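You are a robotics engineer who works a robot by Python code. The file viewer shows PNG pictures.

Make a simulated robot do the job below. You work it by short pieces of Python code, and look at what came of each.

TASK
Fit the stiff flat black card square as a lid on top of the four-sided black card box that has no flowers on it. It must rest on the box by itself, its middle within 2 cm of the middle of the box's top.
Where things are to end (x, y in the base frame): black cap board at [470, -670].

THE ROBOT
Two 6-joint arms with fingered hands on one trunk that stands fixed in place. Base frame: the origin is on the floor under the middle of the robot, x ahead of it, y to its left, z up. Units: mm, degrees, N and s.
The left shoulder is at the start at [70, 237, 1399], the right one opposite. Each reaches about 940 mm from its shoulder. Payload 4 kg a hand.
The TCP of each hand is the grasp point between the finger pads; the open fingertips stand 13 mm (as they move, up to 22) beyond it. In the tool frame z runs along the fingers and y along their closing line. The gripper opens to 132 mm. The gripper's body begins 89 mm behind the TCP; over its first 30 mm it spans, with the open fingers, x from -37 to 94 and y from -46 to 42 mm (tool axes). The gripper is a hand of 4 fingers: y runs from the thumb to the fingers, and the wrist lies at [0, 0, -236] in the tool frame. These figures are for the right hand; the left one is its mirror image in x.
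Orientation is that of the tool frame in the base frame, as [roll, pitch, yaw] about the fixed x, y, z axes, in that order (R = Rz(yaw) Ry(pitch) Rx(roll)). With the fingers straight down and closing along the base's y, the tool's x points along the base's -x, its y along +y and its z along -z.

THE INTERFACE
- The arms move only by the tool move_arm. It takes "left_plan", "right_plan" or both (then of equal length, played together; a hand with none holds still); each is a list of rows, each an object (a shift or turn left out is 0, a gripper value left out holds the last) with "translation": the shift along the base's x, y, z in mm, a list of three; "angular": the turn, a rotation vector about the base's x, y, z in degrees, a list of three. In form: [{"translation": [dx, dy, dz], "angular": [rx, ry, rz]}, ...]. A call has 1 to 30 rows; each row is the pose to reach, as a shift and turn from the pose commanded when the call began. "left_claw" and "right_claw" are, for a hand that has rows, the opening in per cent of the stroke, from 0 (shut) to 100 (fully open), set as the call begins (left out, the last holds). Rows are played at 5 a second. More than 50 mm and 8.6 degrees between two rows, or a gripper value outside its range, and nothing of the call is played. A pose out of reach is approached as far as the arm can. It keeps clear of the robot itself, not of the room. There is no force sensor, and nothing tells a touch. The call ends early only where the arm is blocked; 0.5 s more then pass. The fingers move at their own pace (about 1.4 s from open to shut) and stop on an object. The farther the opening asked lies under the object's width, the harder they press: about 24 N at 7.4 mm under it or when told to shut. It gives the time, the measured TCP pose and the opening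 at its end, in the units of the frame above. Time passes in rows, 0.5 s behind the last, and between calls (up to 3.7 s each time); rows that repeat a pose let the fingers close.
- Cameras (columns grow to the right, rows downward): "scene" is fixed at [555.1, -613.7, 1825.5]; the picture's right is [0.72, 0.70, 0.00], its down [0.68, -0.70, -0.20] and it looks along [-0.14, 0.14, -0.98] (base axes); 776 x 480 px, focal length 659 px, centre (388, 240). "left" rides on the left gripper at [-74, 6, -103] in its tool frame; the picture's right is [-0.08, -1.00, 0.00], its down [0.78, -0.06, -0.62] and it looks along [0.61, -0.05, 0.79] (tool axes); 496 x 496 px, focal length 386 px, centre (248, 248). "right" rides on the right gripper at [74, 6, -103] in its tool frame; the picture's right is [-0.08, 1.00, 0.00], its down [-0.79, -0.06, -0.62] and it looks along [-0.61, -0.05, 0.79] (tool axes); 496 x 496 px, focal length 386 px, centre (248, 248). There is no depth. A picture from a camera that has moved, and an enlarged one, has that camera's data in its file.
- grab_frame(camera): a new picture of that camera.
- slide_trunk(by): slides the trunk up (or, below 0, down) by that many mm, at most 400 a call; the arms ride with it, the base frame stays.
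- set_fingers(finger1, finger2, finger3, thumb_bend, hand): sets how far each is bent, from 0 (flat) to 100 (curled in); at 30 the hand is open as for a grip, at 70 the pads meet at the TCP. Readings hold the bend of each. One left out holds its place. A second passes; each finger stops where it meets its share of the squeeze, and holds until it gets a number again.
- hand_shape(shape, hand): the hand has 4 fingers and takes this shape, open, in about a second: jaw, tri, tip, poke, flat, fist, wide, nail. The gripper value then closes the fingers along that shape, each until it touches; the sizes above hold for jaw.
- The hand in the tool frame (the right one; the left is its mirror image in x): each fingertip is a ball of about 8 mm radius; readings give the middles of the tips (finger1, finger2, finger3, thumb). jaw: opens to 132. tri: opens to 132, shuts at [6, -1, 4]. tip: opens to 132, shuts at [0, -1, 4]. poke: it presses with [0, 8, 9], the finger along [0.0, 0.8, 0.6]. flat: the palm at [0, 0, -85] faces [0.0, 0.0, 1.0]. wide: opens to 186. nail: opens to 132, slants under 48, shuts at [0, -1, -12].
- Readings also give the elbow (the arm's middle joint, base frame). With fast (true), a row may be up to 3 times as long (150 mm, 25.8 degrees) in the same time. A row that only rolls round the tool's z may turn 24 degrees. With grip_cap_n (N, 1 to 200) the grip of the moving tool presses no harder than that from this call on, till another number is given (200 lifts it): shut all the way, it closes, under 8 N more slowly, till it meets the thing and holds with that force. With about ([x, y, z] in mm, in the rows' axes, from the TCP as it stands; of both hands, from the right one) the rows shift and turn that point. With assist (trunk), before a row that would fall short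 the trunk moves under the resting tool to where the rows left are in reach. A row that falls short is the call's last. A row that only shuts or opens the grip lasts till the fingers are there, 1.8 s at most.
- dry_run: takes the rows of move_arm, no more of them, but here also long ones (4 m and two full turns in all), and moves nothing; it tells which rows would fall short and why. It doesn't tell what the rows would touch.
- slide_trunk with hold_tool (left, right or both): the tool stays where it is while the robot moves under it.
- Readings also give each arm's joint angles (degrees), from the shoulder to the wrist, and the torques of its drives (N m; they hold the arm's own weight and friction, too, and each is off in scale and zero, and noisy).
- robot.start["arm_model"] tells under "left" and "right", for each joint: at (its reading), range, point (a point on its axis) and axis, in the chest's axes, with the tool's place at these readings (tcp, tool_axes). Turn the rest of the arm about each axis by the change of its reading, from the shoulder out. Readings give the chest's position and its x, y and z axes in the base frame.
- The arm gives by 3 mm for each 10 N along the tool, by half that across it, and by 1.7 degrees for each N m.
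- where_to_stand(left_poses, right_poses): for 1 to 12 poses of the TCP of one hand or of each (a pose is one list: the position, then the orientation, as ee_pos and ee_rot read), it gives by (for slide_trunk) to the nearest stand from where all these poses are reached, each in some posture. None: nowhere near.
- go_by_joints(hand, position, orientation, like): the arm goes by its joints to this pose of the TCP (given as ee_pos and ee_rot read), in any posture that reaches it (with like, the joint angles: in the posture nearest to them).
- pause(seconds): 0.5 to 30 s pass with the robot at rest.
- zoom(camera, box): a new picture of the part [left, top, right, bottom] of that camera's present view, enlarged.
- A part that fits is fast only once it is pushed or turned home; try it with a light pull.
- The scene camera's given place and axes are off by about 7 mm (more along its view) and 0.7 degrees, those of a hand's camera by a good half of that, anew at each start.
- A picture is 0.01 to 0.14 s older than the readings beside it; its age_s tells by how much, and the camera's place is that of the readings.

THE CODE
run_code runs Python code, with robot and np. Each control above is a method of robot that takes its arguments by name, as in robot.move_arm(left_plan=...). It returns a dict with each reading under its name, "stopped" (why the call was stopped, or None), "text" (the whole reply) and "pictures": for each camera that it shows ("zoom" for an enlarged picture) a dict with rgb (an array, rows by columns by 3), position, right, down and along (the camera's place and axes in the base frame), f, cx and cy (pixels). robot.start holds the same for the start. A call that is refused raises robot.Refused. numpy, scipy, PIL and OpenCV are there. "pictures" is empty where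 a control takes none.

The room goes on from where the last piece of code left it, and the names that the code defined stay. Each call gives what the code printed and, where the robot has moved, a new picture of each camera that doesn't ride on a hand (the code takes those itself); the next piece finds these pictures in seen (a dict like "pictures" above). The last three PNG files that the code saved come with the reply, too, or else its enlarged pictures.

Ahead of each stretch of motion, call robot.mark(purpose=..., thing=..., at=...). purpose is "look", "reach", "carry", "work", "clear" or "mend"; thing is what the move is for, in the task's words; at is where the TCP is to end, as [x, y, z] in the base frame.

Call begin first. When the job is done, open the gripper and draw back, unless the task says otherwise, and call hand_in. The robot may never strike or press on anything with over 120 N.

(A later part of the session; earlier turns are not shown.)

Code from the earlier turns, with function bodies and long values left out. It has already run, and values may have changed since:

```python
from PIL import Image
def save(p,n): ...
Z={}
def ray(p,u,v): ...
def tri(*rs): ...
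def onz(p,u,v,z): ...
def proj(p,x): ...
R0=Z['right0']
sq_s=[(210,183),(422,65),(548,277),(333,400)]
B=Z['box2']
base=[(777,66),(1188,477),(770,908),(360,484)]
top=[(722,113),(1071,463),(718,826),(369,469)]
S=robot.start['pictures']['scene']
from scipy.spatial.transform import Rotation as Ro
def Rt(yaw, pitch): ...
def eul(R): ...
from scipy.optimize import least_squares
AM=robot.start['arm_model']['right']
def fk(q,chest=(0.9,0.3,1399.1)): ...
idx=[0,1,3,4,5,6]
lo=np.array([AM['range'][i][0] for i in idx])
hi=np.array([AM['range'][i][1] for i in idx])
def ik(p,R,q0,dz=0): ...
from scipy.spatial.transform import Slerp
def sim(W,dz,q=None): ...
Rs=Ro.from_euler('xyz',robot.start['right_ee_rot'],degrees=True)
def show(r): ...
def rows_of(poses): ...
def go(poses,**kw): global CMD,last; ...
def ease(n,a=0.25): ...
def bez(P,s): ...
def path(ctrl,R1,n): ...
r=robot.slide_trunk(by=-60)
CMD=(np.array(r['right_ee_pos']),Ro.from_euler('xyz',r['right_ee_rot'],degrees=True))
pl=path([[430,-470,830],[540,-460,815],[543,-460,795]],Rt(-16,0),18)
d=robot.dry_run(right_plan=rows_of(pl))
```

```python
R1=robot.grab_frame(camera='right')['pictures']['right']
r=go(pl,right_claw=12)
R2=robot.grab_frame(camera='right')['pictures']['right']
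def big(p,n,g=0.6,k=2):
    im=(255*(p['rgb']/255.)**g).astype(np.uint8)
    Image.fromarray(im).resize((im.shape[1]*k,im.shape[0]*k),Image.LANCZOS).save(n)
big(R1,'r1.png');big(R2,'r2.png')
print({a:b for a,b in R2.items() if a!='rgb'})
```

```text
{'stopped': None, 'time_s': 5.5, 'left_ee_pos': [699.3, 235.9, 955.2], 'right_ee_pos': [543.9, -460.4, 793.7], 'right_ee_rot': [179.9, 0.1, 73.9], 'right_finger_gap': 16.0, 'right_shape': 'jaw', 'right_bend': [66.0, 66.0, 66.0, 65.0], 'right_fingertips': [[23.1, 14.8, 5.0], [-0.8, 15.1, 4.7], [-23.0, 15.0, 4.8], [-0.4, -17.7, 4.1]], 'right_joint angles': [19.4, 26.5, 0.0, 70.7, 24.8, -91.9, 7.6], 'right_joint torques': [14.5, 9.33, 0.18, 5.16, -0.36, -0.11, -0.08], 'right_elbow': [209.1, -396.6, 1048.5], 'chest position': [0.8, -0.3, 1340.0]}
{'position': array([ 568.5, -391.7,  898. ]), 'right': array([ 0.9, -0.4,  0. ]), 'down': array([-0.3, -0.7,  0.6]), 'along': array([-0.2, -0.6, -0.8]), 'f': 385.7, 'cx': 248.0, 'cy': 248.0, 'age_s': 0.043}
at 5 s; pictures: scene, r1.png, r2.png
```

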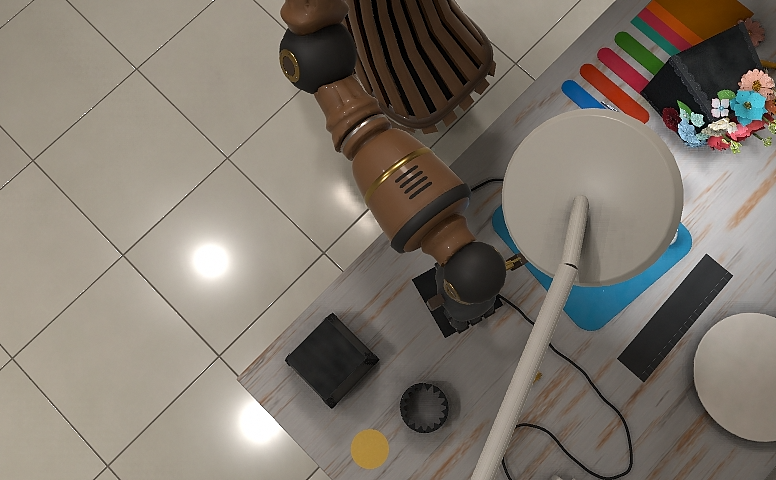

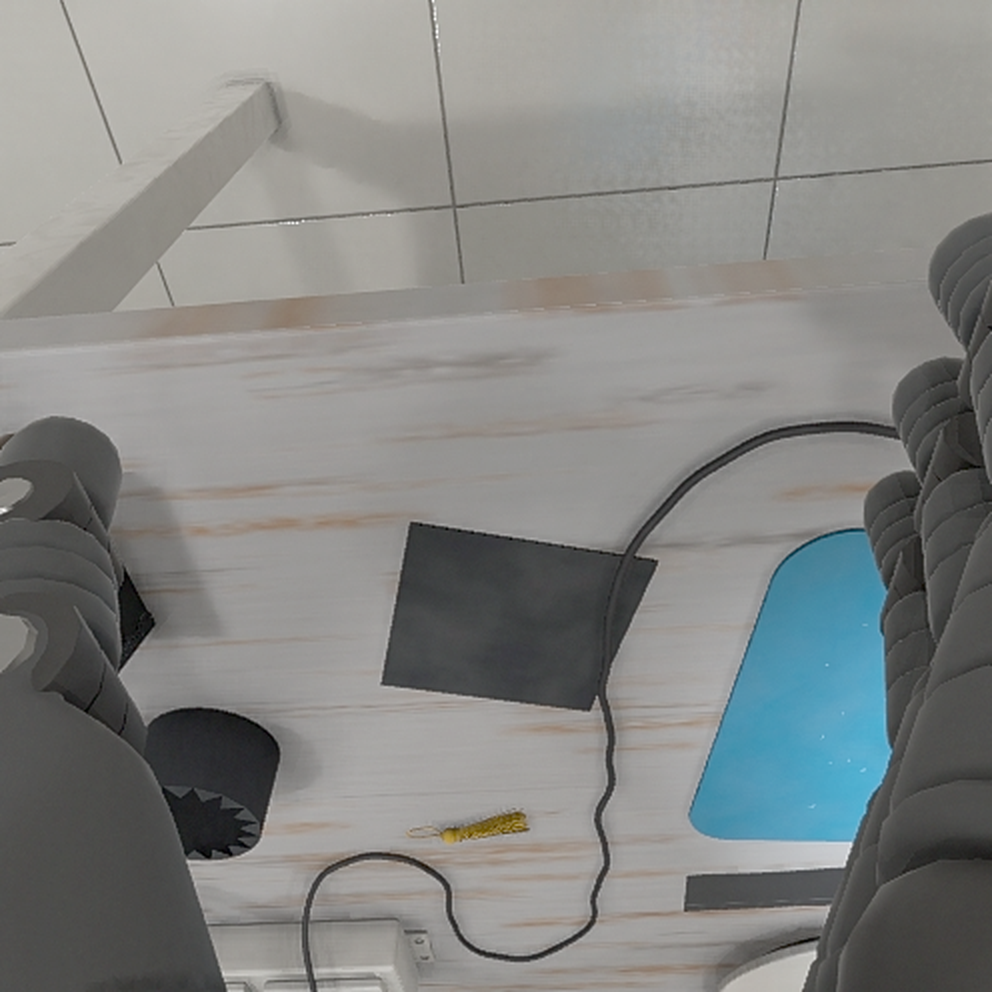

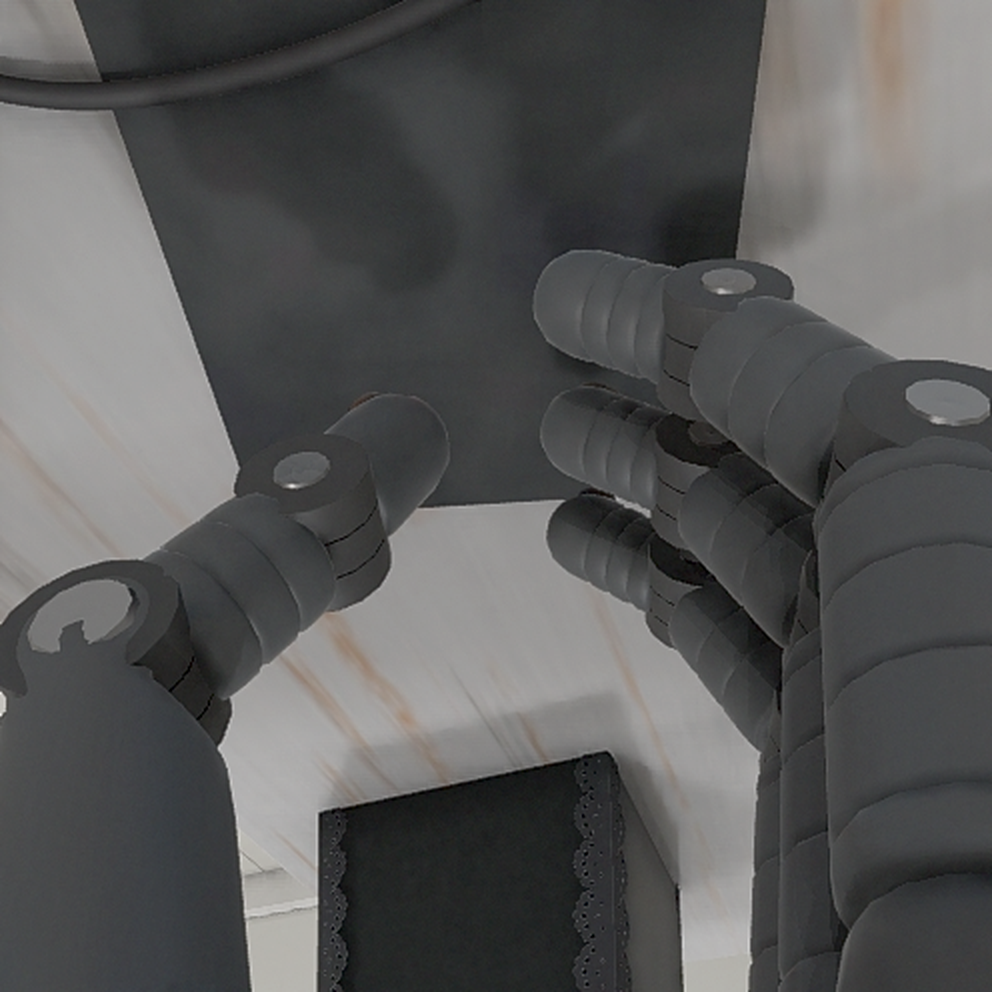

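```python
def adj(p,d):
    A=np.array([p['right'],p['down'],p['along']]).T
    A2=A@Ro.from_rotvec(np.radians(d[3:])).as_matrix()
    q=dict(p);q['position']=np.array(p['position'])+A@d[:3];q['right'],q['down'],q['along']=A2.T
    return q
def sqc(cx,cy,yaw,s,z):
    c,s_=np.cos(np.radians(yaw)),np.sin(np.radians(yaw))
    return np.array([[cx+(u*c-v*s_)*s/2,cy+(u*s_+v*c)*s/2,z] for u,v in [(-1,-1),(-1,1),(1,1),(1,-1)]])
def lined(p,a,b,uv):
    A,B_=proj(p,a),proj(p,b);t=(B_-A)/np.linalg.norm(B_-A);w=np.array(uv)-A
    return t[0]*w[1]-t[1]*w[0]
extra=[]
def res(x):
    ds,dr=x[:6],x[6:12];C=sqc(*x[12:17]);zt=x[16]-2
    Bb=sqc(x[17],x[18],x[19],x[20],zt);Bt=sqc(x[17],x[18],x[19],x[21],x[22])
    o=list(ds/np.array([4,4,7,.45,.45,.45]))+list(dr/np.array([2.5,2.5,4,.25,.25,.25]))
    for c,uv in zip(C,sq_s): o+=list((proj(adj(Z['sq'],ds),c)-uv)/1.5)
    for c,uv in zip(C,[(193,195),(868,309),(685,762),(106,681)]): o+=list((proj(adj(Z['rsq'],dr),c)-np.array(uv)/2)/2.5)
    for c,uv in zip(C,[(411,523),(658,562),(590,711),(382,684)]): o+=list((proj(adj(R1,dr),c)-np.array(uv)/2)/1)
    p=adj(R2,dr)
    for i,j,uv in [(0,1,(75,0)),(0,1,(238,470)),(2,3,(766,0)),(2,3,(738,255)),(0,3,(420,508)),(0,3,(580,499))]: o.append(lined(p,C[i],C[j],np.array(uv)/2)/1.5)
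    for i,uv in [(1,(319,813)),(2,(608,752))]: o+=list((proj(p,Bb[i])-np.array(uv)/2)/1.5)
    for i,uv in [(1,(340,117)),(2,(570,643))]: o+=list((proj(adj(Z['rbox'],dr),Bb[i])-np.array(uv)/2)/2.5)
    p=adj(B,ds)
    for i,k in enumerate([1,2,3,0]):
        o+=list((proj(p,Bb[k])-np.array(base[i])/2)/1.5)+list((proj(p,Bt[k])-np.array(top[i])/2)/1.5)
    for f in extra: o+=list(f(x,ds,dr,C,Bb,Bt))
    return np.array(o)
x0=np.r_[np.zeros(12),543,-446,-16,111,741,472,-666,0,109,83,850]
s=least_squares(res,x0);X=s.x;print(X,s.cost);print(np.sqrt(np.diag(np.linalg.inv(s.jac.T@s.jac))));print(s.fun)
```

```text
[  -2.9    3.2   -1.3    0.1   -0.5   -0.4   -1.2    1.3    2.3   -0.3
    0.     0.2  537.4 -449.6  -16.3  109.2  752.1  469.1 -669.6    0.1
  107.8   82.9  850.3] 5.948514954417733
[3.6 2.7 5.3 0.1 0.2 0.3 1.  2.1 2.5 0.2 0.2 0.2 0.7 0.6 0.3 0.7 3.3 0.9
 1.  0.3 0.7 0.7 5.7]
[-0.7  0.8 -0.2  0.3 -1.1 -0.9 -0.5  0.5  0.6 -1.3  0.1  0.7  0.  -0.2
 -0.1 -0.  -0.1  0.2  0.3 -0.5 -0.1  0.1  0.2  0.  -0.   0.2 -0.  -0.
 -0.5  0.2  0.6 -0.1 -0.1  0.5 -0.7  0.7 -0.1 -0.6  0.1 -0.8 -0.2  0.1
 -0.2  0.3  0.1 -0.3  0.5 -0.4  0.1 -0.2 -0.  -0.2  0.4  0.4 -0.1 -0.3
 -0.1  0.1  0.2 -0.4 -0.6  0.5  0.1 -0.  -0.   0.3]
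at 5 s; pictures: none, as the robot has not moved
```

```python
r=go(path([[541,-463,778],[541,-463,765]],Rt(-16,0),5))
R3=robot.grab_frame(camera='right')['pictures']['right'];big(R3,'r3.png')
```

```text
{'stopped': None, 'time_s': 6.7, 'left_ee_pos': [698.8, 236.3, 955.4], 'right_ee_pos': [541.6, -464.0, 765.8], 'right_ee_rot': [179.8, 0.2, 74.0], 'right_finger_gap': 16.1, 'right_shape': 'jaw', 'right_bend': [66.0, 66.0, 66.0, 65.0], 'right_fingertips': [[23.1, 14.8, 5.0], [-0.8, 15.1, 4.7], [-23.0, 15.0, 4.8], [0.0, -17.1, 2.0]], 'right_joint angles': [19.7, 25.4, 0.0, 65.7, 23.7, -87.4, 5.9], 'right_joint torques': [13.05, 7.98, 0.2, 3.79, -0.26, 0.03, -0.06], 'right_elbow': [209.2, -390.1, 1047.7], 'chest position': [-0.7, -0.1, 1339.4]}
at 7 s; pictures: scene, r3.png
```

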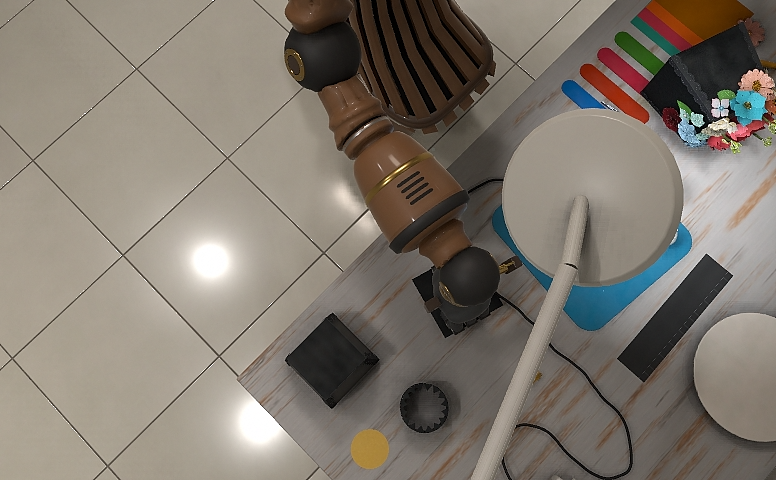

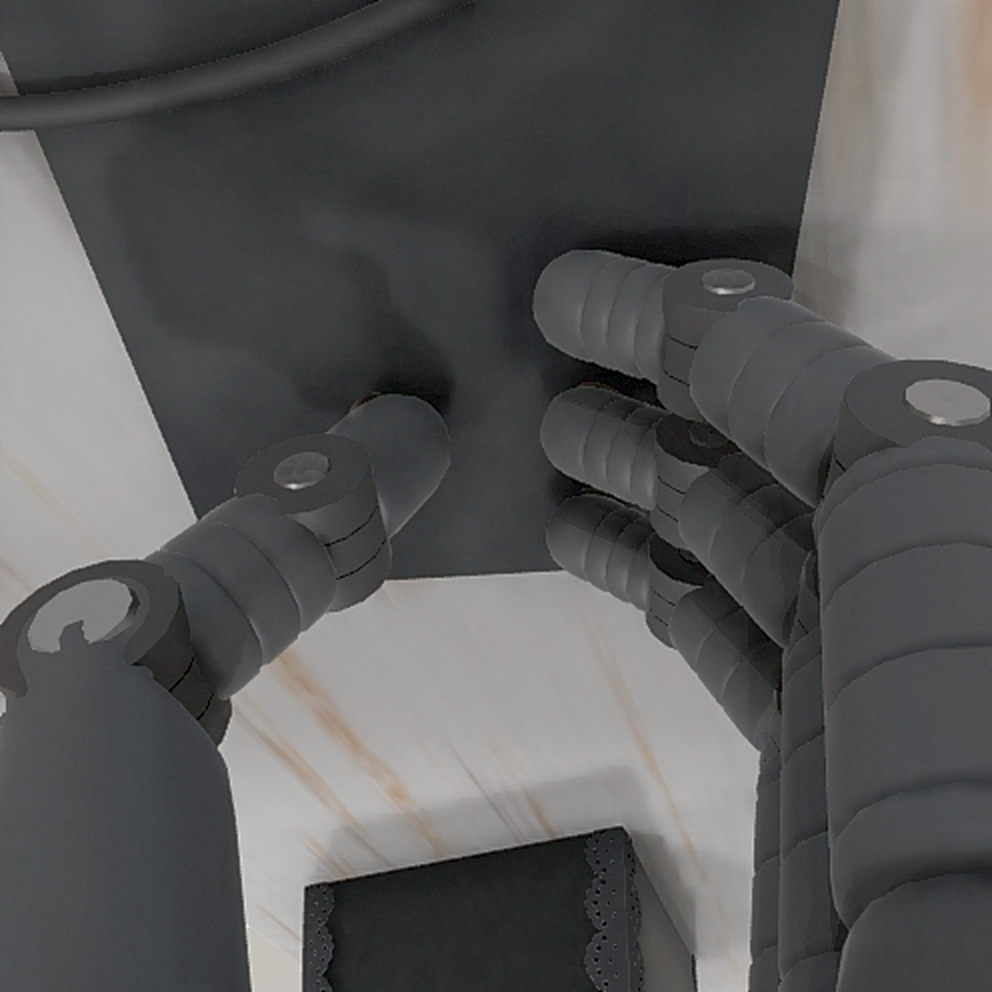

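```python
def aR(p): return adj(p,X[6:12])
def aS(p): return adj(p,X[:6])
print('edge',[onz(aR(R0),u/2,v/2,750.5) for u,v in [(0,291),(500,252),(930,217)]],[onz(aR(R1),u/2,v/2,750.5) for u,v in [(0,351),(500,312),(930,281)]],onz(aS(S),237,378,750.5))
robot.mark(purpose='work',thing='flat black card square',at=[403,-503,765])
r=go([(np.array(p,float),Rt(y,0)) for p,y in [([541,-463,763.5],-16),([539,-467,763.5],-16),([534,-475,763.5],-15.5),([527,-484,763.5],-15),([519,-491,763.5],-14),([513,-494,763.5],-13)]])
R4=robot.grab_frame(camera='right')['pictures']['right'];big(R4,'r4.png')
```

```text
edge [array([ 379.9, -652.2,  750.5]), array([ 380.3, -442.4,  750.5]), array([ 380. , -272.2,  750.5])] [array([ 379.4, -620. ,  750.5]), array([ 379.1, -441.9,  750.5]), array([ 379.8, -297.3,  750.5])] [ 380.7 -796.3  750.5]
{'stopped': None, 'time_s': 8.4, 'left_ee_pos': [698.4, 237.4, 956.2], 'right_ee_pos': [515.1, -493.4, 765.8], 'right_ee_rot': [179.7, -0.2, 76.8], 'right_finger_gap': 15.1, 'right_shape': 'jaw', 'right_bend': [65.0, 65.0, 66.0, 66.0], 'right_fingertips': [[22.9, 16.5, 5.1], [-0.1, 15.5, 6.0], [-23.0, 15.0, 4.8], [0.6, -17.6, 4.3]], 'right_joint angles': [15.6, 30.2, 0.0, 68.3, 29.3, -86.4, 2.4], 'right_joint torques': [9.07, 10.87, 0.12, 1.61, -0.6, -0.47, -0.07], 'right_elbow': [183.8, -418.7, 1050.9], 'chest position': [-0.6, 0.4, 1339.4]}
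at 8 s; pictures: scene, r4.png
```

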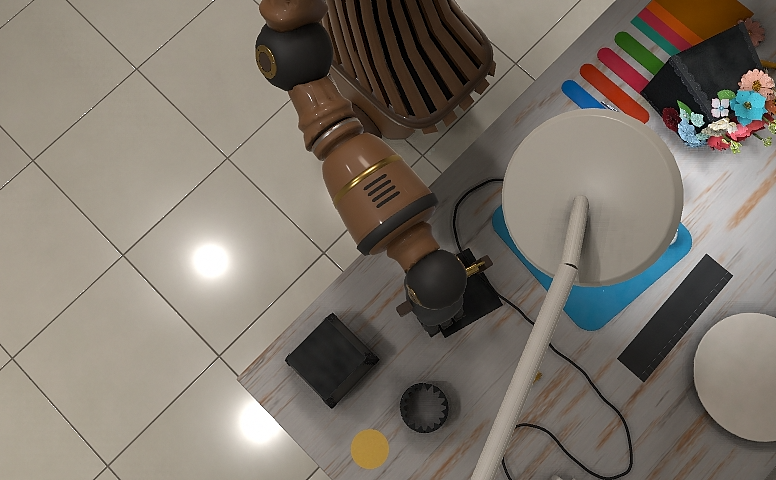

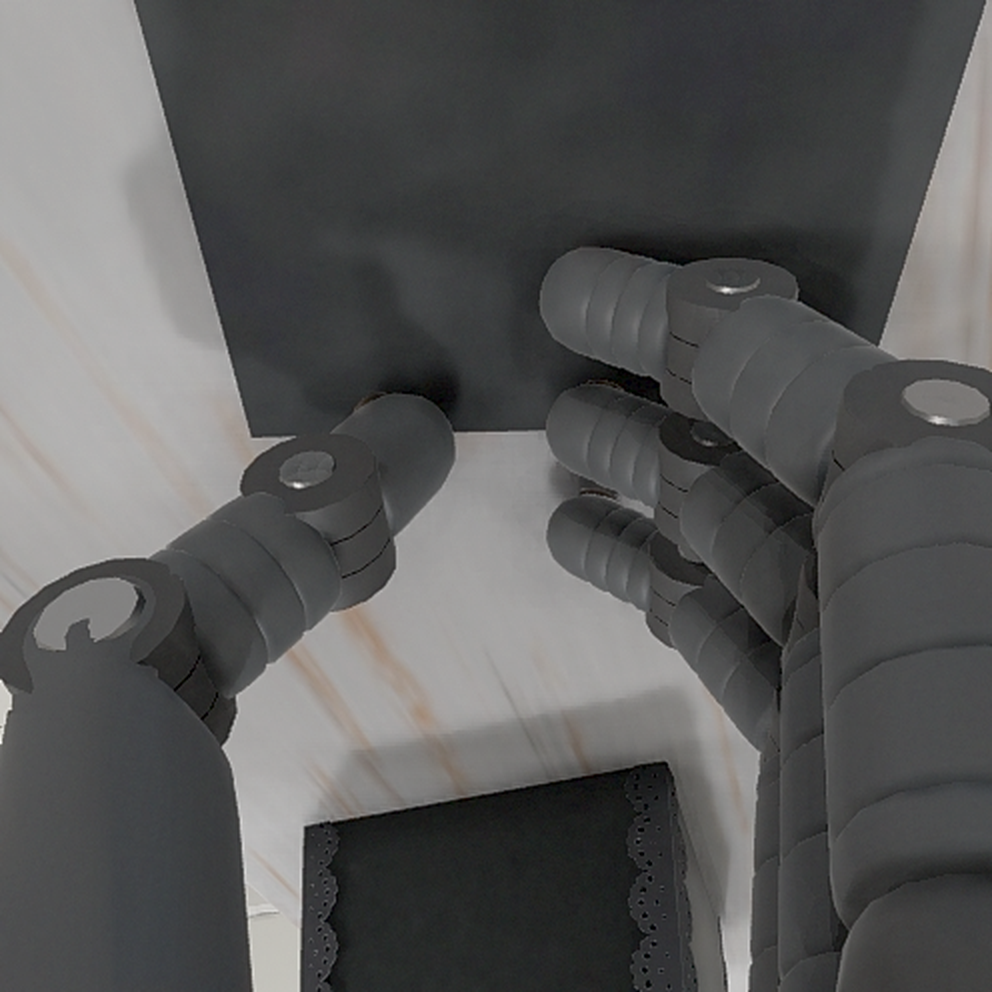

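```python
def toolcam(p,r):
    R=Ro.from_euler('xyz',r['right_ee_rot'],degrees=True).inv();q=dict(aR(p))
    q['position']=R.apply(q['position']-np.array(r['right_ee_pos']))
    for k in('right','down','along'): q[k]=R.apply(q[k])
    return q
TC=toolcam(R4,last);print(TC['position'])
def onx(p,u,v,x):
    o,d=ray(p,u,v);return o+d*(x-o[0])/d[0]
for n,uv,x in [('f1 DIP',(728,282),32),('f1 PIP',(947,402),33),('f1 tip',(588,303),23),('th IP',(302,470),11),('th MCP',(78,615),12),('th tip',(397,445),0),('open th IP',(8,495),11),('open th tip',(62,475),0),('open f1 tip',(985,272),23),('nail f2',(600,382),4),('nail f3',(597,490),-19),('nail th',(368,396),5)]:
    print(n,onx(TC,uv[0]/2,uv[1]/2,x))
r=robot.zoom(camera='right',box=[160,110,360,310]);big(r['pictures']['zoom'],'tips.png',0.5)
r=robot.zoom(camera='left',box=[376,190,496,310]);big(r['pictures']['zoom'],'ltips.png',0.5)
r=robot.zoom(camera='scene',box=[390,220,530,360]);big(r['pictures']['zoom'],'s.png',0.6)
```

```text
[  70.6    5.3 -103.8]
f1 DIP [ 32.   29.7 -17.2]
f1 PIP [ 33.   41.1 -47.2]
f1 tip [23.  14.9 -0.6]
th IP [ 11.  -25.5 -20.1]
th MCP [ 12.  -44.9 -45.9]
th tip [  0.  -16.4   0.7]
open th IP [ 11.  -65.8 -21.5]
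open th tip [  0.  -72.   -1.6]
open f1 tip [23.  70.2 -0.1]
nail f2 [ 4.  17.8  9.6]
nail f3 [-19.   17.3   9.5]
nail th [  5.  -21.3   8.5]
at 8 s; pictures: tips.png, ltips.png, s.png
```

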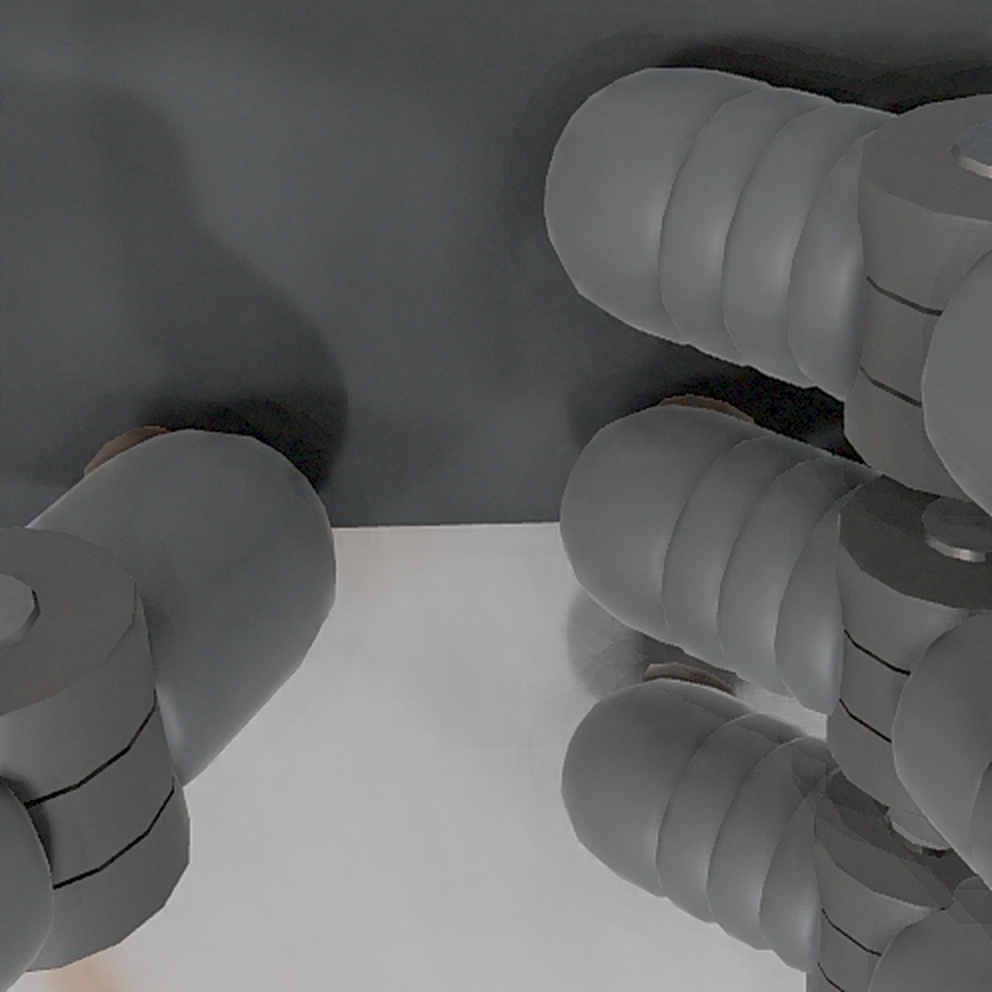

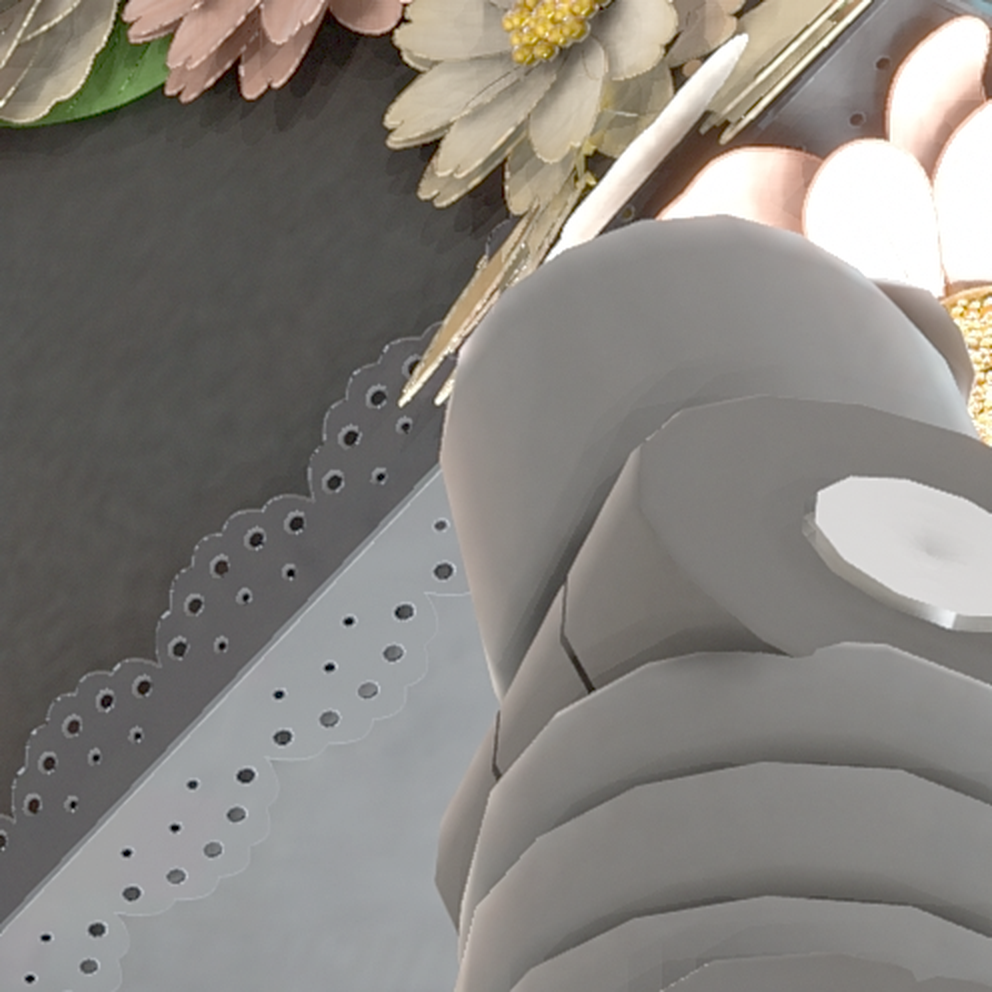

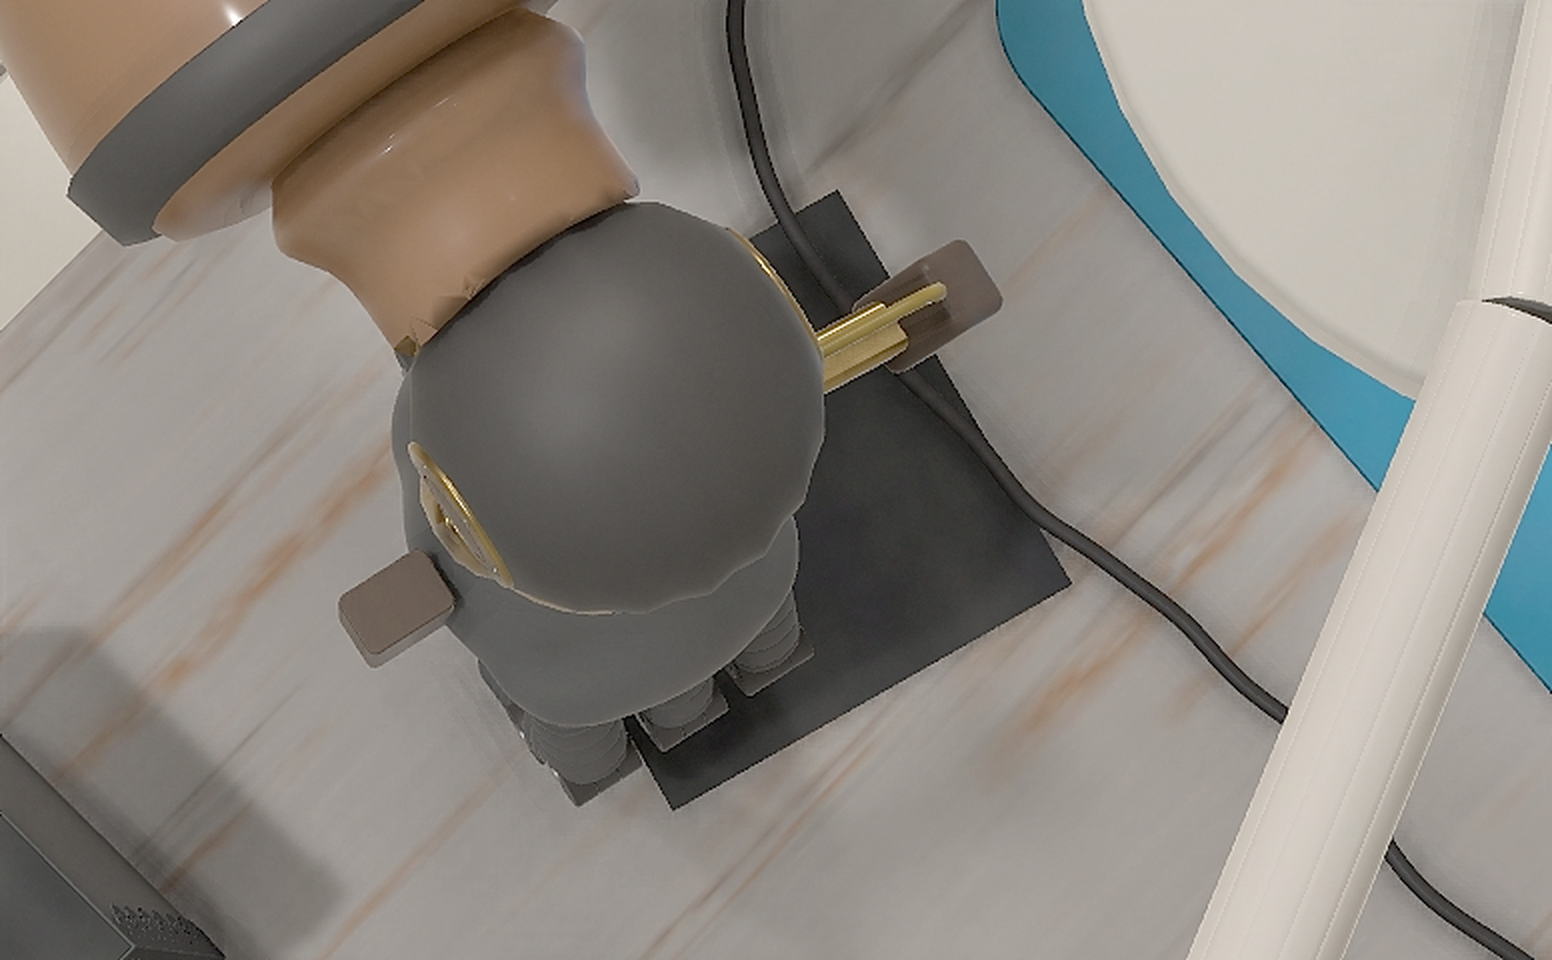

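```python
c0=np.array([537.4,-449.6,0])
def tcp_for(c,yaw,z,u=10,v=-8,pitch=-3):
    Rz=Ro.from_euler('z',yaw,degrees=True)
    p=np.array([c[0],c[1],0.])+Rz.apply([u-73.6,v,0]);p[2]=z
    return (p,Rt(yaw,pitch))
T=tcp_for(c0,-16,767);print(T[0])
robot.mark(purpose='mend',thing='flat black card square',at=[float(a) for a in T[0]])
r=go(path([[513,-494,800],[T[0][0],T[0][1],800],[T[0][0],T[0][1],790],T[0]],T[1],10),right_claw=100)
R5=robot.grab_frame(camera='right')['pictures']['right'];big(R5,'r5.png')
```

```text
[ 474.1 -439.8  767. ]
{'stopped': None, 'time_s': 10.8, 'left_ee_pos': [698.4, 236.9, 956.2], 'right_ee_pos': [475.5, -440.7, 767.4], 'right_ee_rot': [-177.4, 0.2, 74.1], 'right_finger_gap': 131.7, 'right_shape': 'jaw', 'right_bend': [30.0, 30.0, 30.0, 30.0], 'right_fingertips': [[23.2, 74.3, 4.8], [-0.2, 74.1, 4.2], [-22.9, 73.9, 5.6], [0.3, -75.6, 2.6]], 'right_joint angles': [8.0, 27.7, 0.0, 81.1, 27.7, -92.7, 11.8], 'right_joint torques': [9.96, 9.67, 0.29, 3.92, -0.23, -0.13, 0.0], 'right_elbow': [140.7, -403.2, 1029.2], 'chest position': [-0.5, -0.2, 1339.4]}
at 11 s; pictures: scene, r5.png
```

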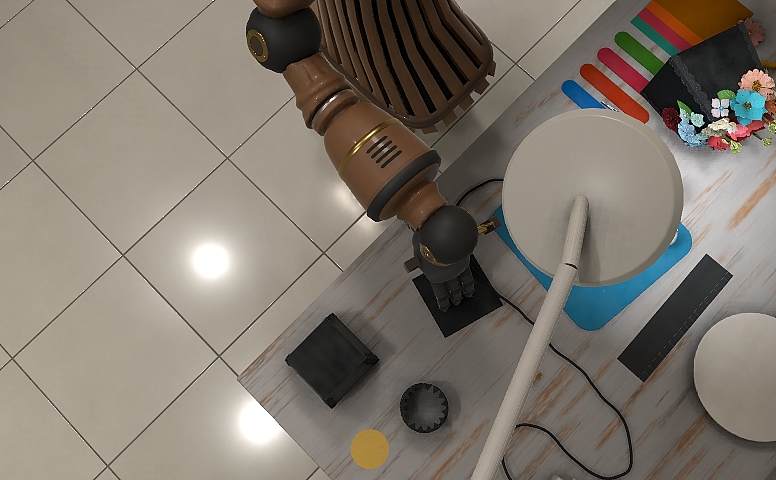

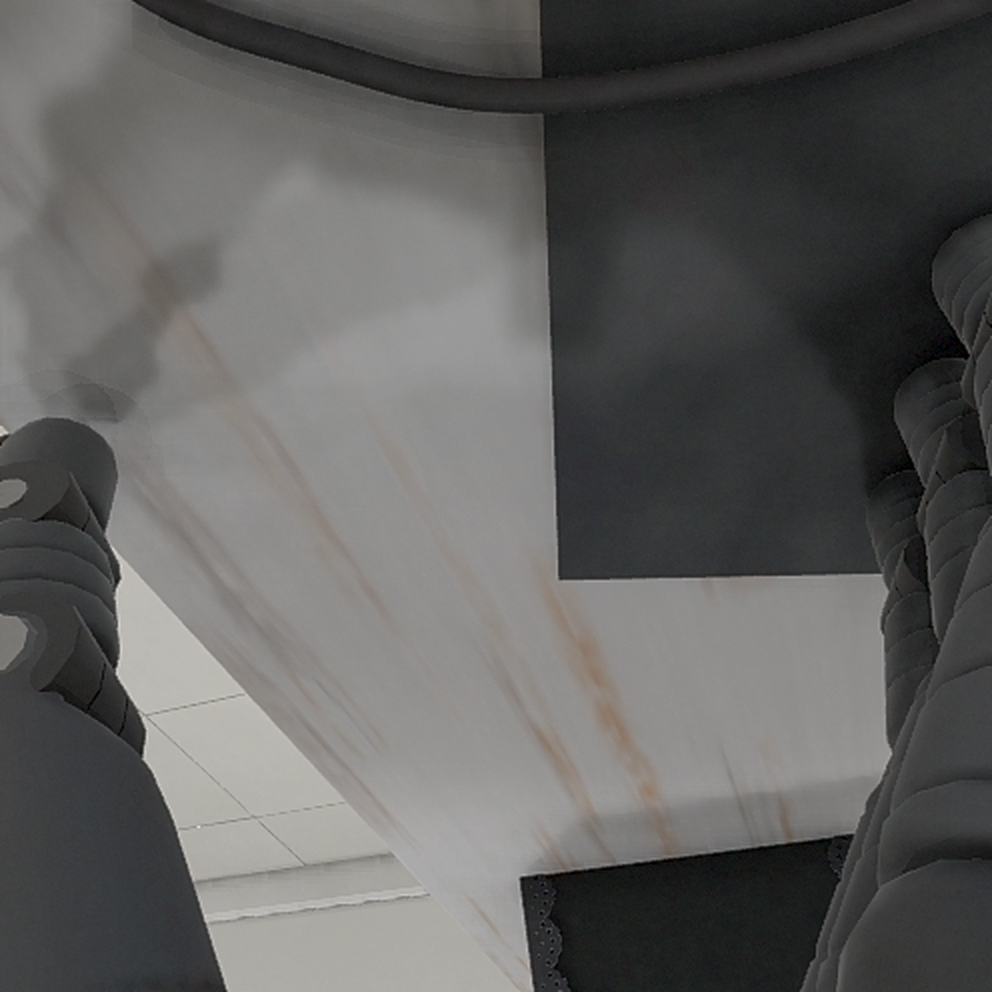

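```python
robot.mark(purpose='work',thing='flat black card square',at=[335,-498,767])
r=go([tcp_for(c0+np.array([dx,dy,0]),y,766) for dx,dy,y in [(-1,-1,-16),(-4,-7,-16),(-10,-15,-15.5),(-17,-22,-15),(-24,-27,-14)]])
R6=robot.grab_frame(camera='right')['pictures']['right'];big(R6,'r6.png')
```

```text
{'stopped': None, 'time_s': 12.3, 'left_ee_pos': [698.6, 237.4, 955.8], 'right_ee_pos': [451.7, -469.3, 766.4], 'right_ee_rot': [-177.7, 0.0, 76.1], 'right_finger_gap': 131.6, 'right_shape': 'jaw', 'right_bend': [29.0, 29.0, 30.0, 29.0], 'right_fingertips': [[23.1, 74.7, 5.2], [0.2, 74.8, 5.5], [-22.9, 73.9, 5.6], [0.3, -75.6, 2.6]], 'right_joint angles': [3.8, 33.0, 0.0, 83.0, 33.4, -90.2, 10.2], 'right_joint torques': [7.47, 11.37, 0.32, 2.74, -0.46, -0.52, 0.01], 'right_elbow': [119.9, -433.2, 1041.5], 'chest position': [-0.4, -0.3, 1339.4]}
at 12 s; pictures: scene, r6.png
```

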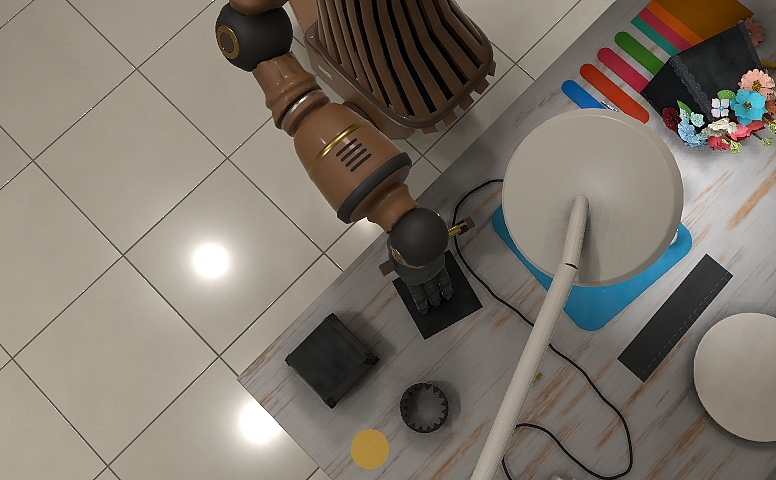

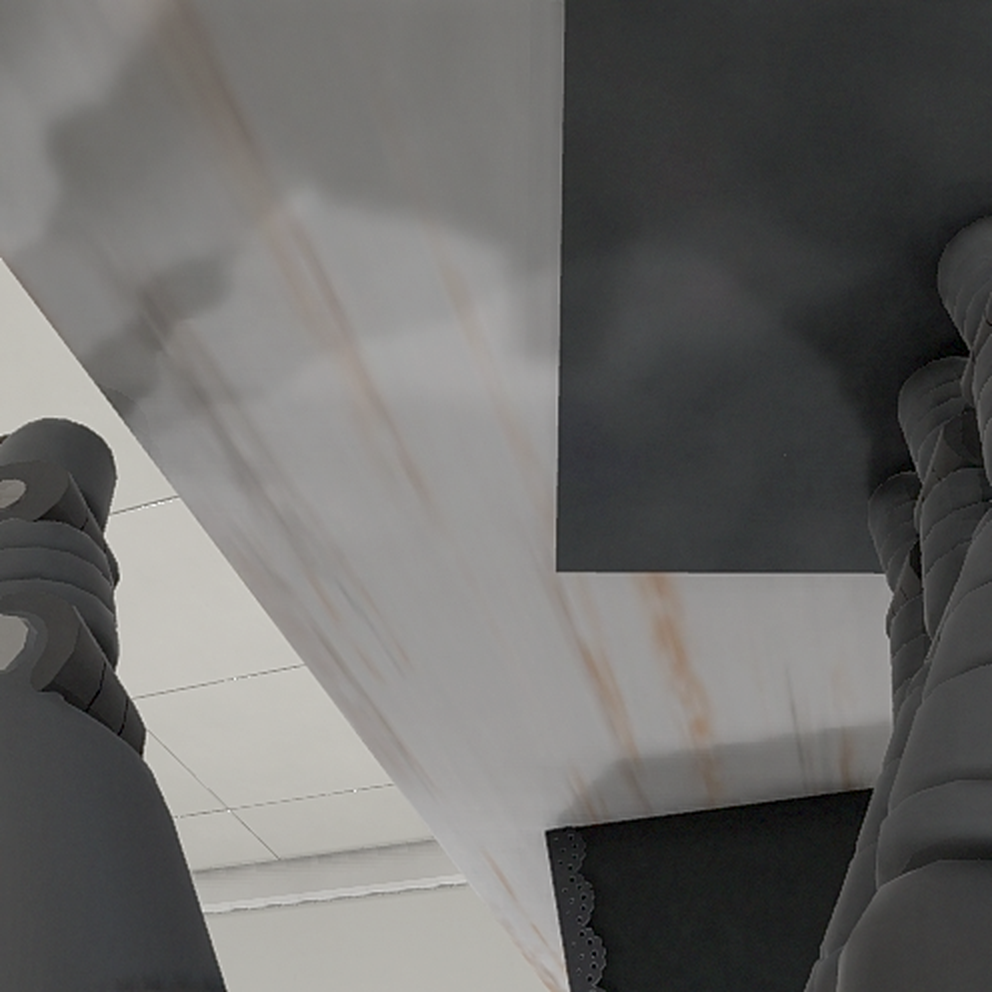

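```python
p=aR(R6)
a=onz(p,557/2,571/2,752.3);b=onz(p,565/2,0,752.3);c=onz(p,880/2,574/2,752.3)
print(a,b,c,np.degrees(np.arctan2(*(c-a)[1::-1])),np.degrees(np.arctan2(*(b-a)[1::-1]))-90)
c1=c0+np.array([-24,-27,0]);c2=np.array([399,-490,0.])
pl=[tcp_for(bez([c1,c1+[-25,-13,0],c2+[40,0,0],c2],s),-14+15*s,766) for s in ease(12)]
d=robot.dry_run(right_plan=rows_of(pl)); print(d['text'])
if 'every row is in reach' in d['text']:
    r=go(pl)
    R7=robot.grab_frame(camera='right')['pictures']['right'];big(R7,'r7.png')
    r=robot.zoom(camera='scene',box=[280,190,450,340]);S7=r['pictures']['zoom'];big(S7,'s.png',0.6)
```

```text
[ 447.7 -509.8  752.3] [ 476.  -413.6  752.3] [ 510.5 -529.2  752.3] -17.161057516307107 -16.341584287737277
every row is in reach
right fingertips at the last pose, as now bent (base frame): [[410.0, -476.0, 757.0], [410.0, -499.0, 757.0], [410.0, -522.0, 757.0], [259.0, -502.0, 766.0]]
{'stopped': None, 'time_s': 15.2, 'left_ee_pos': [698.7, 237.1, 956.5], 'right_ee_pos': [336.2, -499.9, 766.1], 'right_ee_rot': [-177.5, 0.1, 91.1], 'right_finger_gap': 131.7, 'right_shape': 'jaw', 'right_bend': [29.0, 30.0, 30.0, 30.0], 'right_fingertips': [[23.1, 74.7, 5.2], [-0.3, 73.6, 5.8], [-22.8, 74.9, 5.2], [0.3, -75.6, 2.6]], 'right_joint angles': [-19.7, 49.6, 0.0, 97.4, 48.0, -77.6, 4.7], 'right_joint torques': [2.03, 12.98, 0.14, 1.53, -0.26, -0.58, -0.02], 'right_elbow': [19.9, -511.0, 1108.9], 'chest position': [-0.2, -0.1, 1339.4]}
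at 15 s; pictures: scene, r7.png, s.png
```

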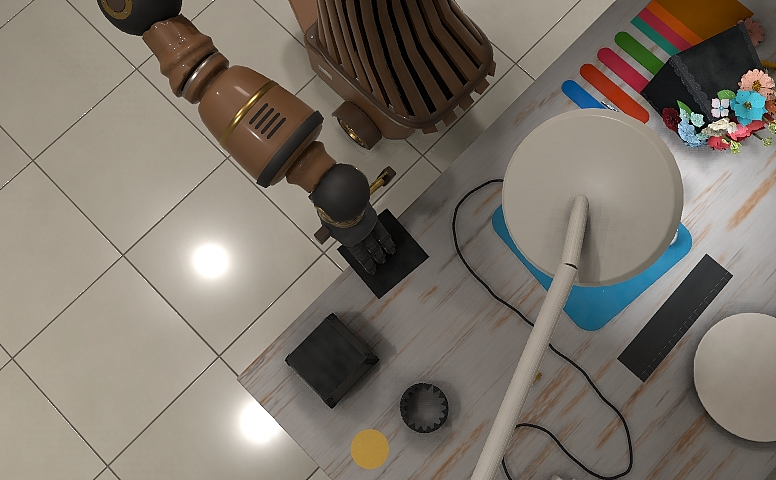

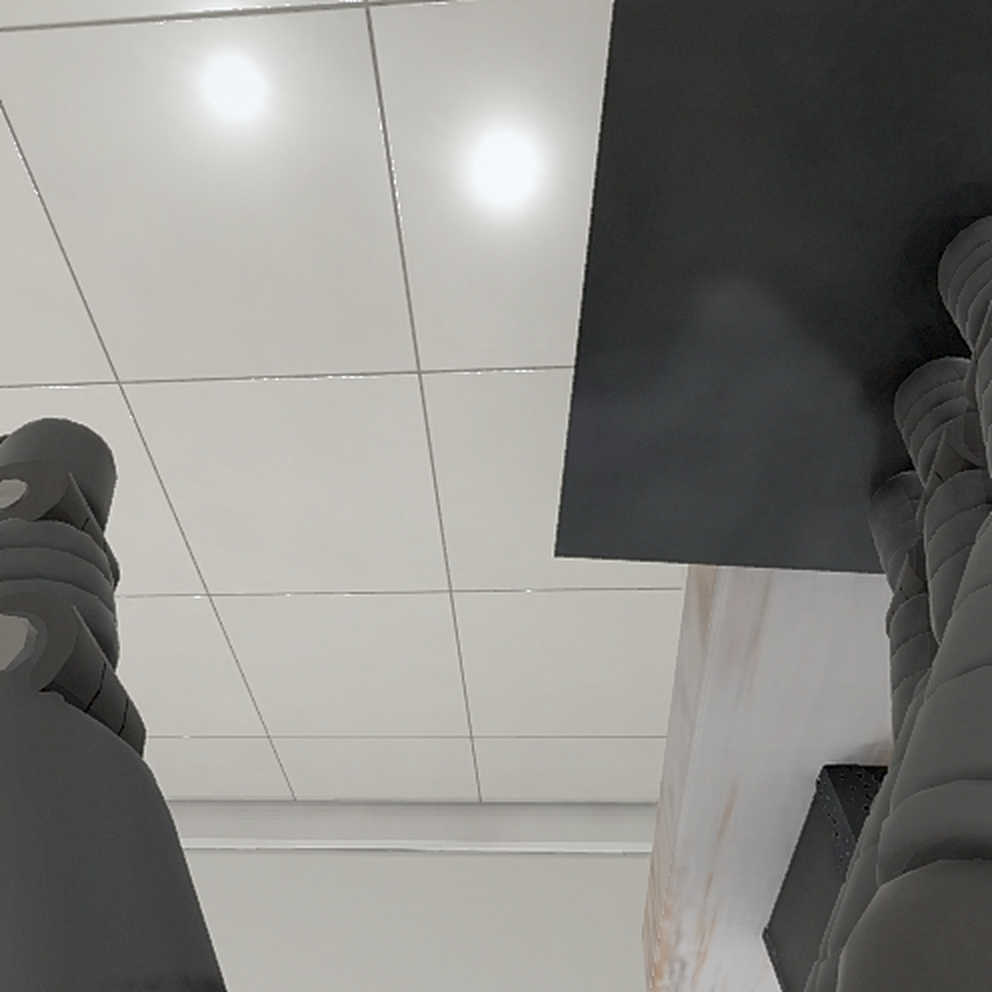

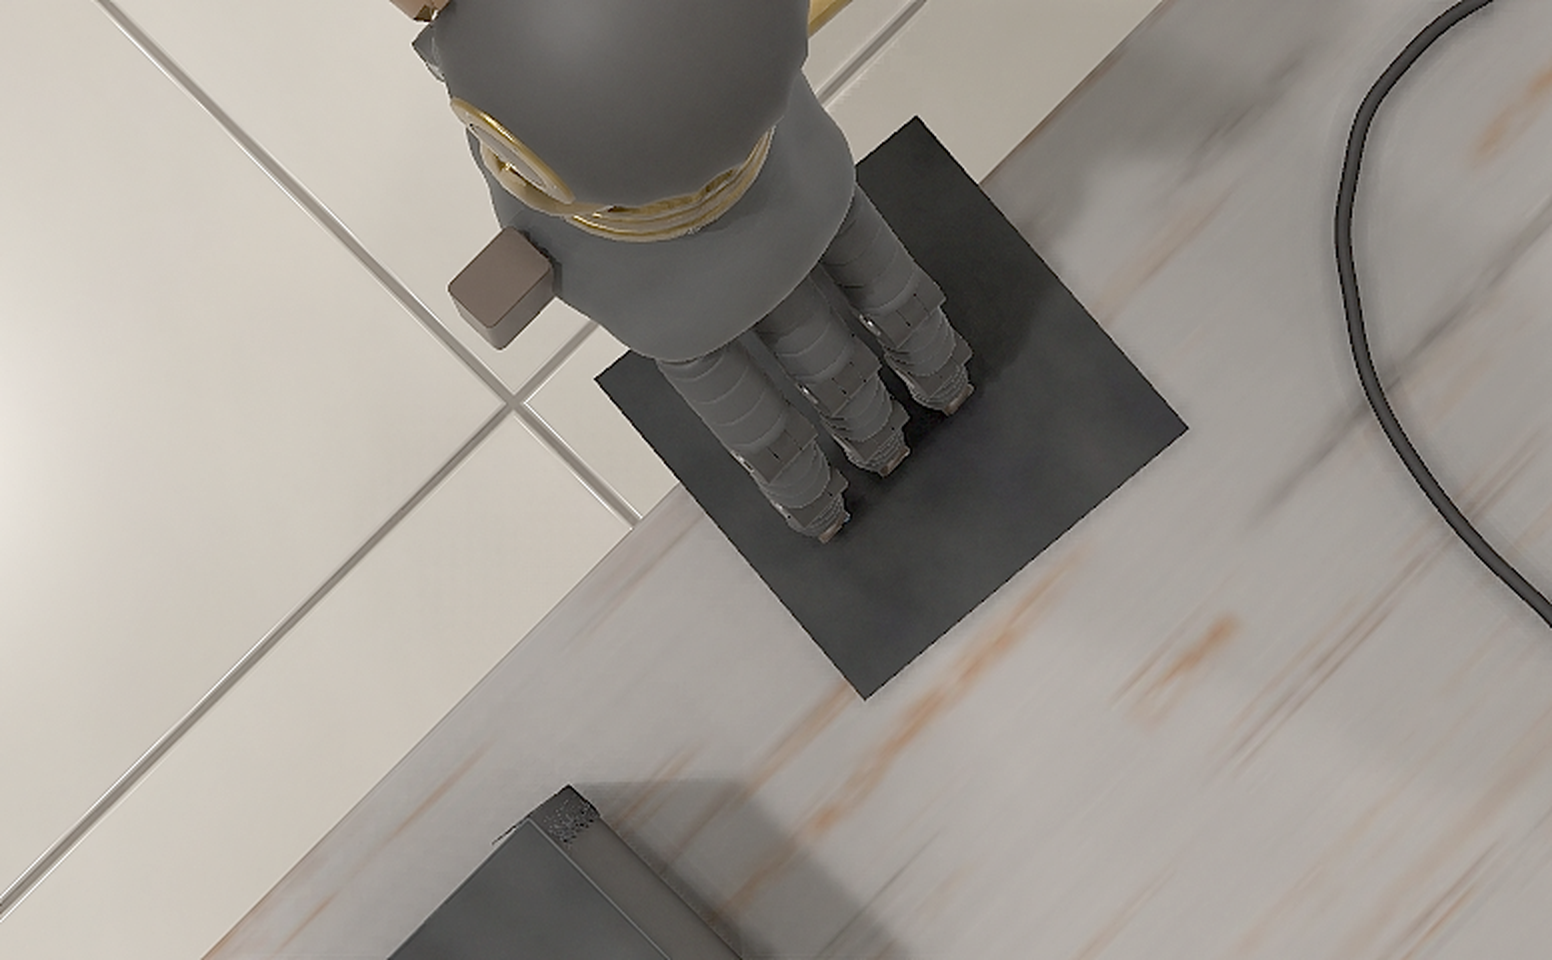

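```python
CC=np.array([onz(aS(S7),u/2,v/2,752.3) for u,v in [(594,379),(917,115),(1189,428),(865,700)]]);print(CC,CC.mean(0))
p=aR(R7)
a=onz(p,555/2,555/2,752.3);b=onz(p,613/2,0,752.3);c=onz(p,880/2,574/2,752.3)
print(a,b,c,np.degrees(np.arctan2(*(c-a)[1::-1])),np.degrees(np.arctan2(*(b-a)[1::-1]))-90,'edge',onz(p,718/2,567/2,750.5))
print('box corner', tri(ray(p,763/2,937/2),ray(aS(B),722/2,113/2)))
ch=(0.,0,1339.5)
qa,_,_=ik(np.array([333,-500,785.]),Rt(1,0),np.array(last['right_joint angles']),-59.6)
qb,_,_=ik(np.array([315,-487,752.]),Rt(-4,90),np.array([-27,25,0,55,14,60,14.]),-59.6)
print(qa,qb)
for s in np.linspace(0,1,16):
    q=qa*(1-s)+qb*s;p_,R_,pts=fk(q,ch)
    print(round(s,2),q[5].round(),p_,'z',R_[:,2].round(2)*100,'fing',p_+R_@[0,74,5],'thumb',p_+R_@[0,-75,4],'half',p_+R_@[0,30,5],p_+R_@[0,-30,5])
```

```text
[[ 345.4 -537.7  752.3]
 [ 355.6 -428.8  752.3]
 [ 464.3 -439.   752.3]
 [ 454.1 -547.7  752.3]] [ 404.8 -488.3  752.3]
[ 345.1 -536.6  752.3] [ 353.7 -440.8  752.3] [ 411.2 -543.5  752.3] -5.879318353496415 -5.110370474620055 edge [ 378.9 -542.5  750.5]
box corner (array([ 406.4, -632.3,  783.6]), [12.6, 12.6])
[-24.8  55.9   0.  101.9  52.1 -72.2   9.3] [-31.9  25.3   0.   61.8  20.   57.6  11.3]
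0.0 -72.0 [ 332.1 -500.3  785. ] z [   0.    0. -100.] fing [ 406.1 -499.   780. ] thumb [ 257.1 -501.6  781. ] half [ 362.1 -499.8  780. ] [ 302.1 -500.8  780. ]
0.07 -64.0 [ 351.1 -505.9  767. ] z [ 12.   0. -99.] fing [ 425.1 -507.5  770.9] thumb [ 277.1 -504.3  754.1] half [ 381.5 -506.5  765.7] [ 321.9 -505.2  758.5]
0.13 -55.0 [ 367.9 -512.6  752.2] z [ 23.  -0. -97.] fing [ 440.9 -516.7  764.7] thumb [ 296.  -508.4  730.7] half [ 398.2 -514.3  754.3] [ 340.  -510.9  740.3]
0.2 -46.0 [ 382.1 -519.9  740.2] z [ 34.  -1. -94.] fing [ 453.  -526.1  761. ] thumb [ 313.4 -513.7  710.6] half [ 411.9 -522.4  745.8] [ 355.8 -517.4  725.1]
0.27 -38.0 [ 393.5 -527.2  730.9] z [ 45.  -3. -89.] fing [ 461.4 -535.   759.7] thumb [ 328.7 -519.5  693.7] half [ 422.3 -530.5  739.9] [ 369.1 -524.2  713. ]
0.33 -29.0 [ 401.7 -534.   724.2] z [ 54.  -5. -84.] fing [ 465.9 -542.9  760.3] thumb [ 341.6 -525.4  680. ] half [ 429.3 -537.8  736.3] [ 379.5 -530.7  703.7]
0.4 -20.0 [ 406.7 -539.7  719.8] z [ 63.  -7. -77.] fing [ 466.5 -549.1  762.7] thumb [ 351.9 -530.9  669.2] half [ 432.8 -543.8  734.9] [ 386.9 -536.4  696.9]
0.47 -12.0 [ 408.5 -543.9  717.5] z [ 71.  -9. -70.] fing [ 463.3 -553.3  766.6] thumb [ 359.4 -535.3  661.3] half [ 432.8 -548.   735.3] [ 391.3 -540.8  692.6]
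0.53 -3.0 [ 407.1 -546.1  717. ] z [ 77. -11. -62.] fing [ 456.4 -554.9  771.7] thumb [ 364.1 -538.2  656. ] half [ 429.4 -550.   737.3] [ 392.5 -543.3  690.5]
0.6 6.0 [ 402.4 -546.   718.3] z [ 83. -12. -54.] fing [ 446.  -553.9  777.8] thumb [ 365.8 -539.1  653.1] half [ 422.6 -549.5  740.8] [ 390.6 -543.6  690.4]
0.67 14.0 [ 394.8 -543.2  721. ] z [ 88. -13. -45.] fing [ 432.3 -549.9  784.7] thumb [ 364.7 -537.6  652.4] half [ 412.6 -546.3  745.5] [ 385.7 -541.4  692. ]
0.73 23.0 [ 384.1 -537.6  725.1] z [ 92. -13. -36.] fing [ 415.3 -542.9  792.1] thumb [ 360.8 -533.4  653.8] half [ 399.5 -540.1  751.2] [ 377.9 -536.4  695.3]
0.8 32.0 [ 370.6 -529.2  730.3] z [ 95. -12. -27.] fing [ 395.4 -533.   800.1] thumb [ 354.1 -526.4  657.1] half [ 383.5 -531.1  757.8] [ 367.3 -528.5  700.1]
0.87 40.0 [ 354.4 -517.9  736.6] z [ 98. -11. -18.] fing [ 372.6 -520.3  808.4] thumb [ 344.7 -516.4  662.1] half [ 364.7 -519.2  765.2] [ 353.8 -517.6  706.2]
0.93 49.0 [ 335.5 -503.8  743.8] z [99. -9. -9.] fing [ 347.1 -505.1  817.1] thumb [ 332.7 -503.4  668.8] half [ 343.2 -504.6  773.3] [ 337.8 -504.   713.5]
1.0 58.0 [ 314.1 -487.3  752. ] z [100.  -7.   0.] fing [ 319.1 -487.6  826. ] thumb [ 318.1 -487.6  677. ] half [ 319.1 -487.6  782. ] [ 319.1 -487.6  722. ]
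at 15 s; pictures: none, as the robot has not moved
```

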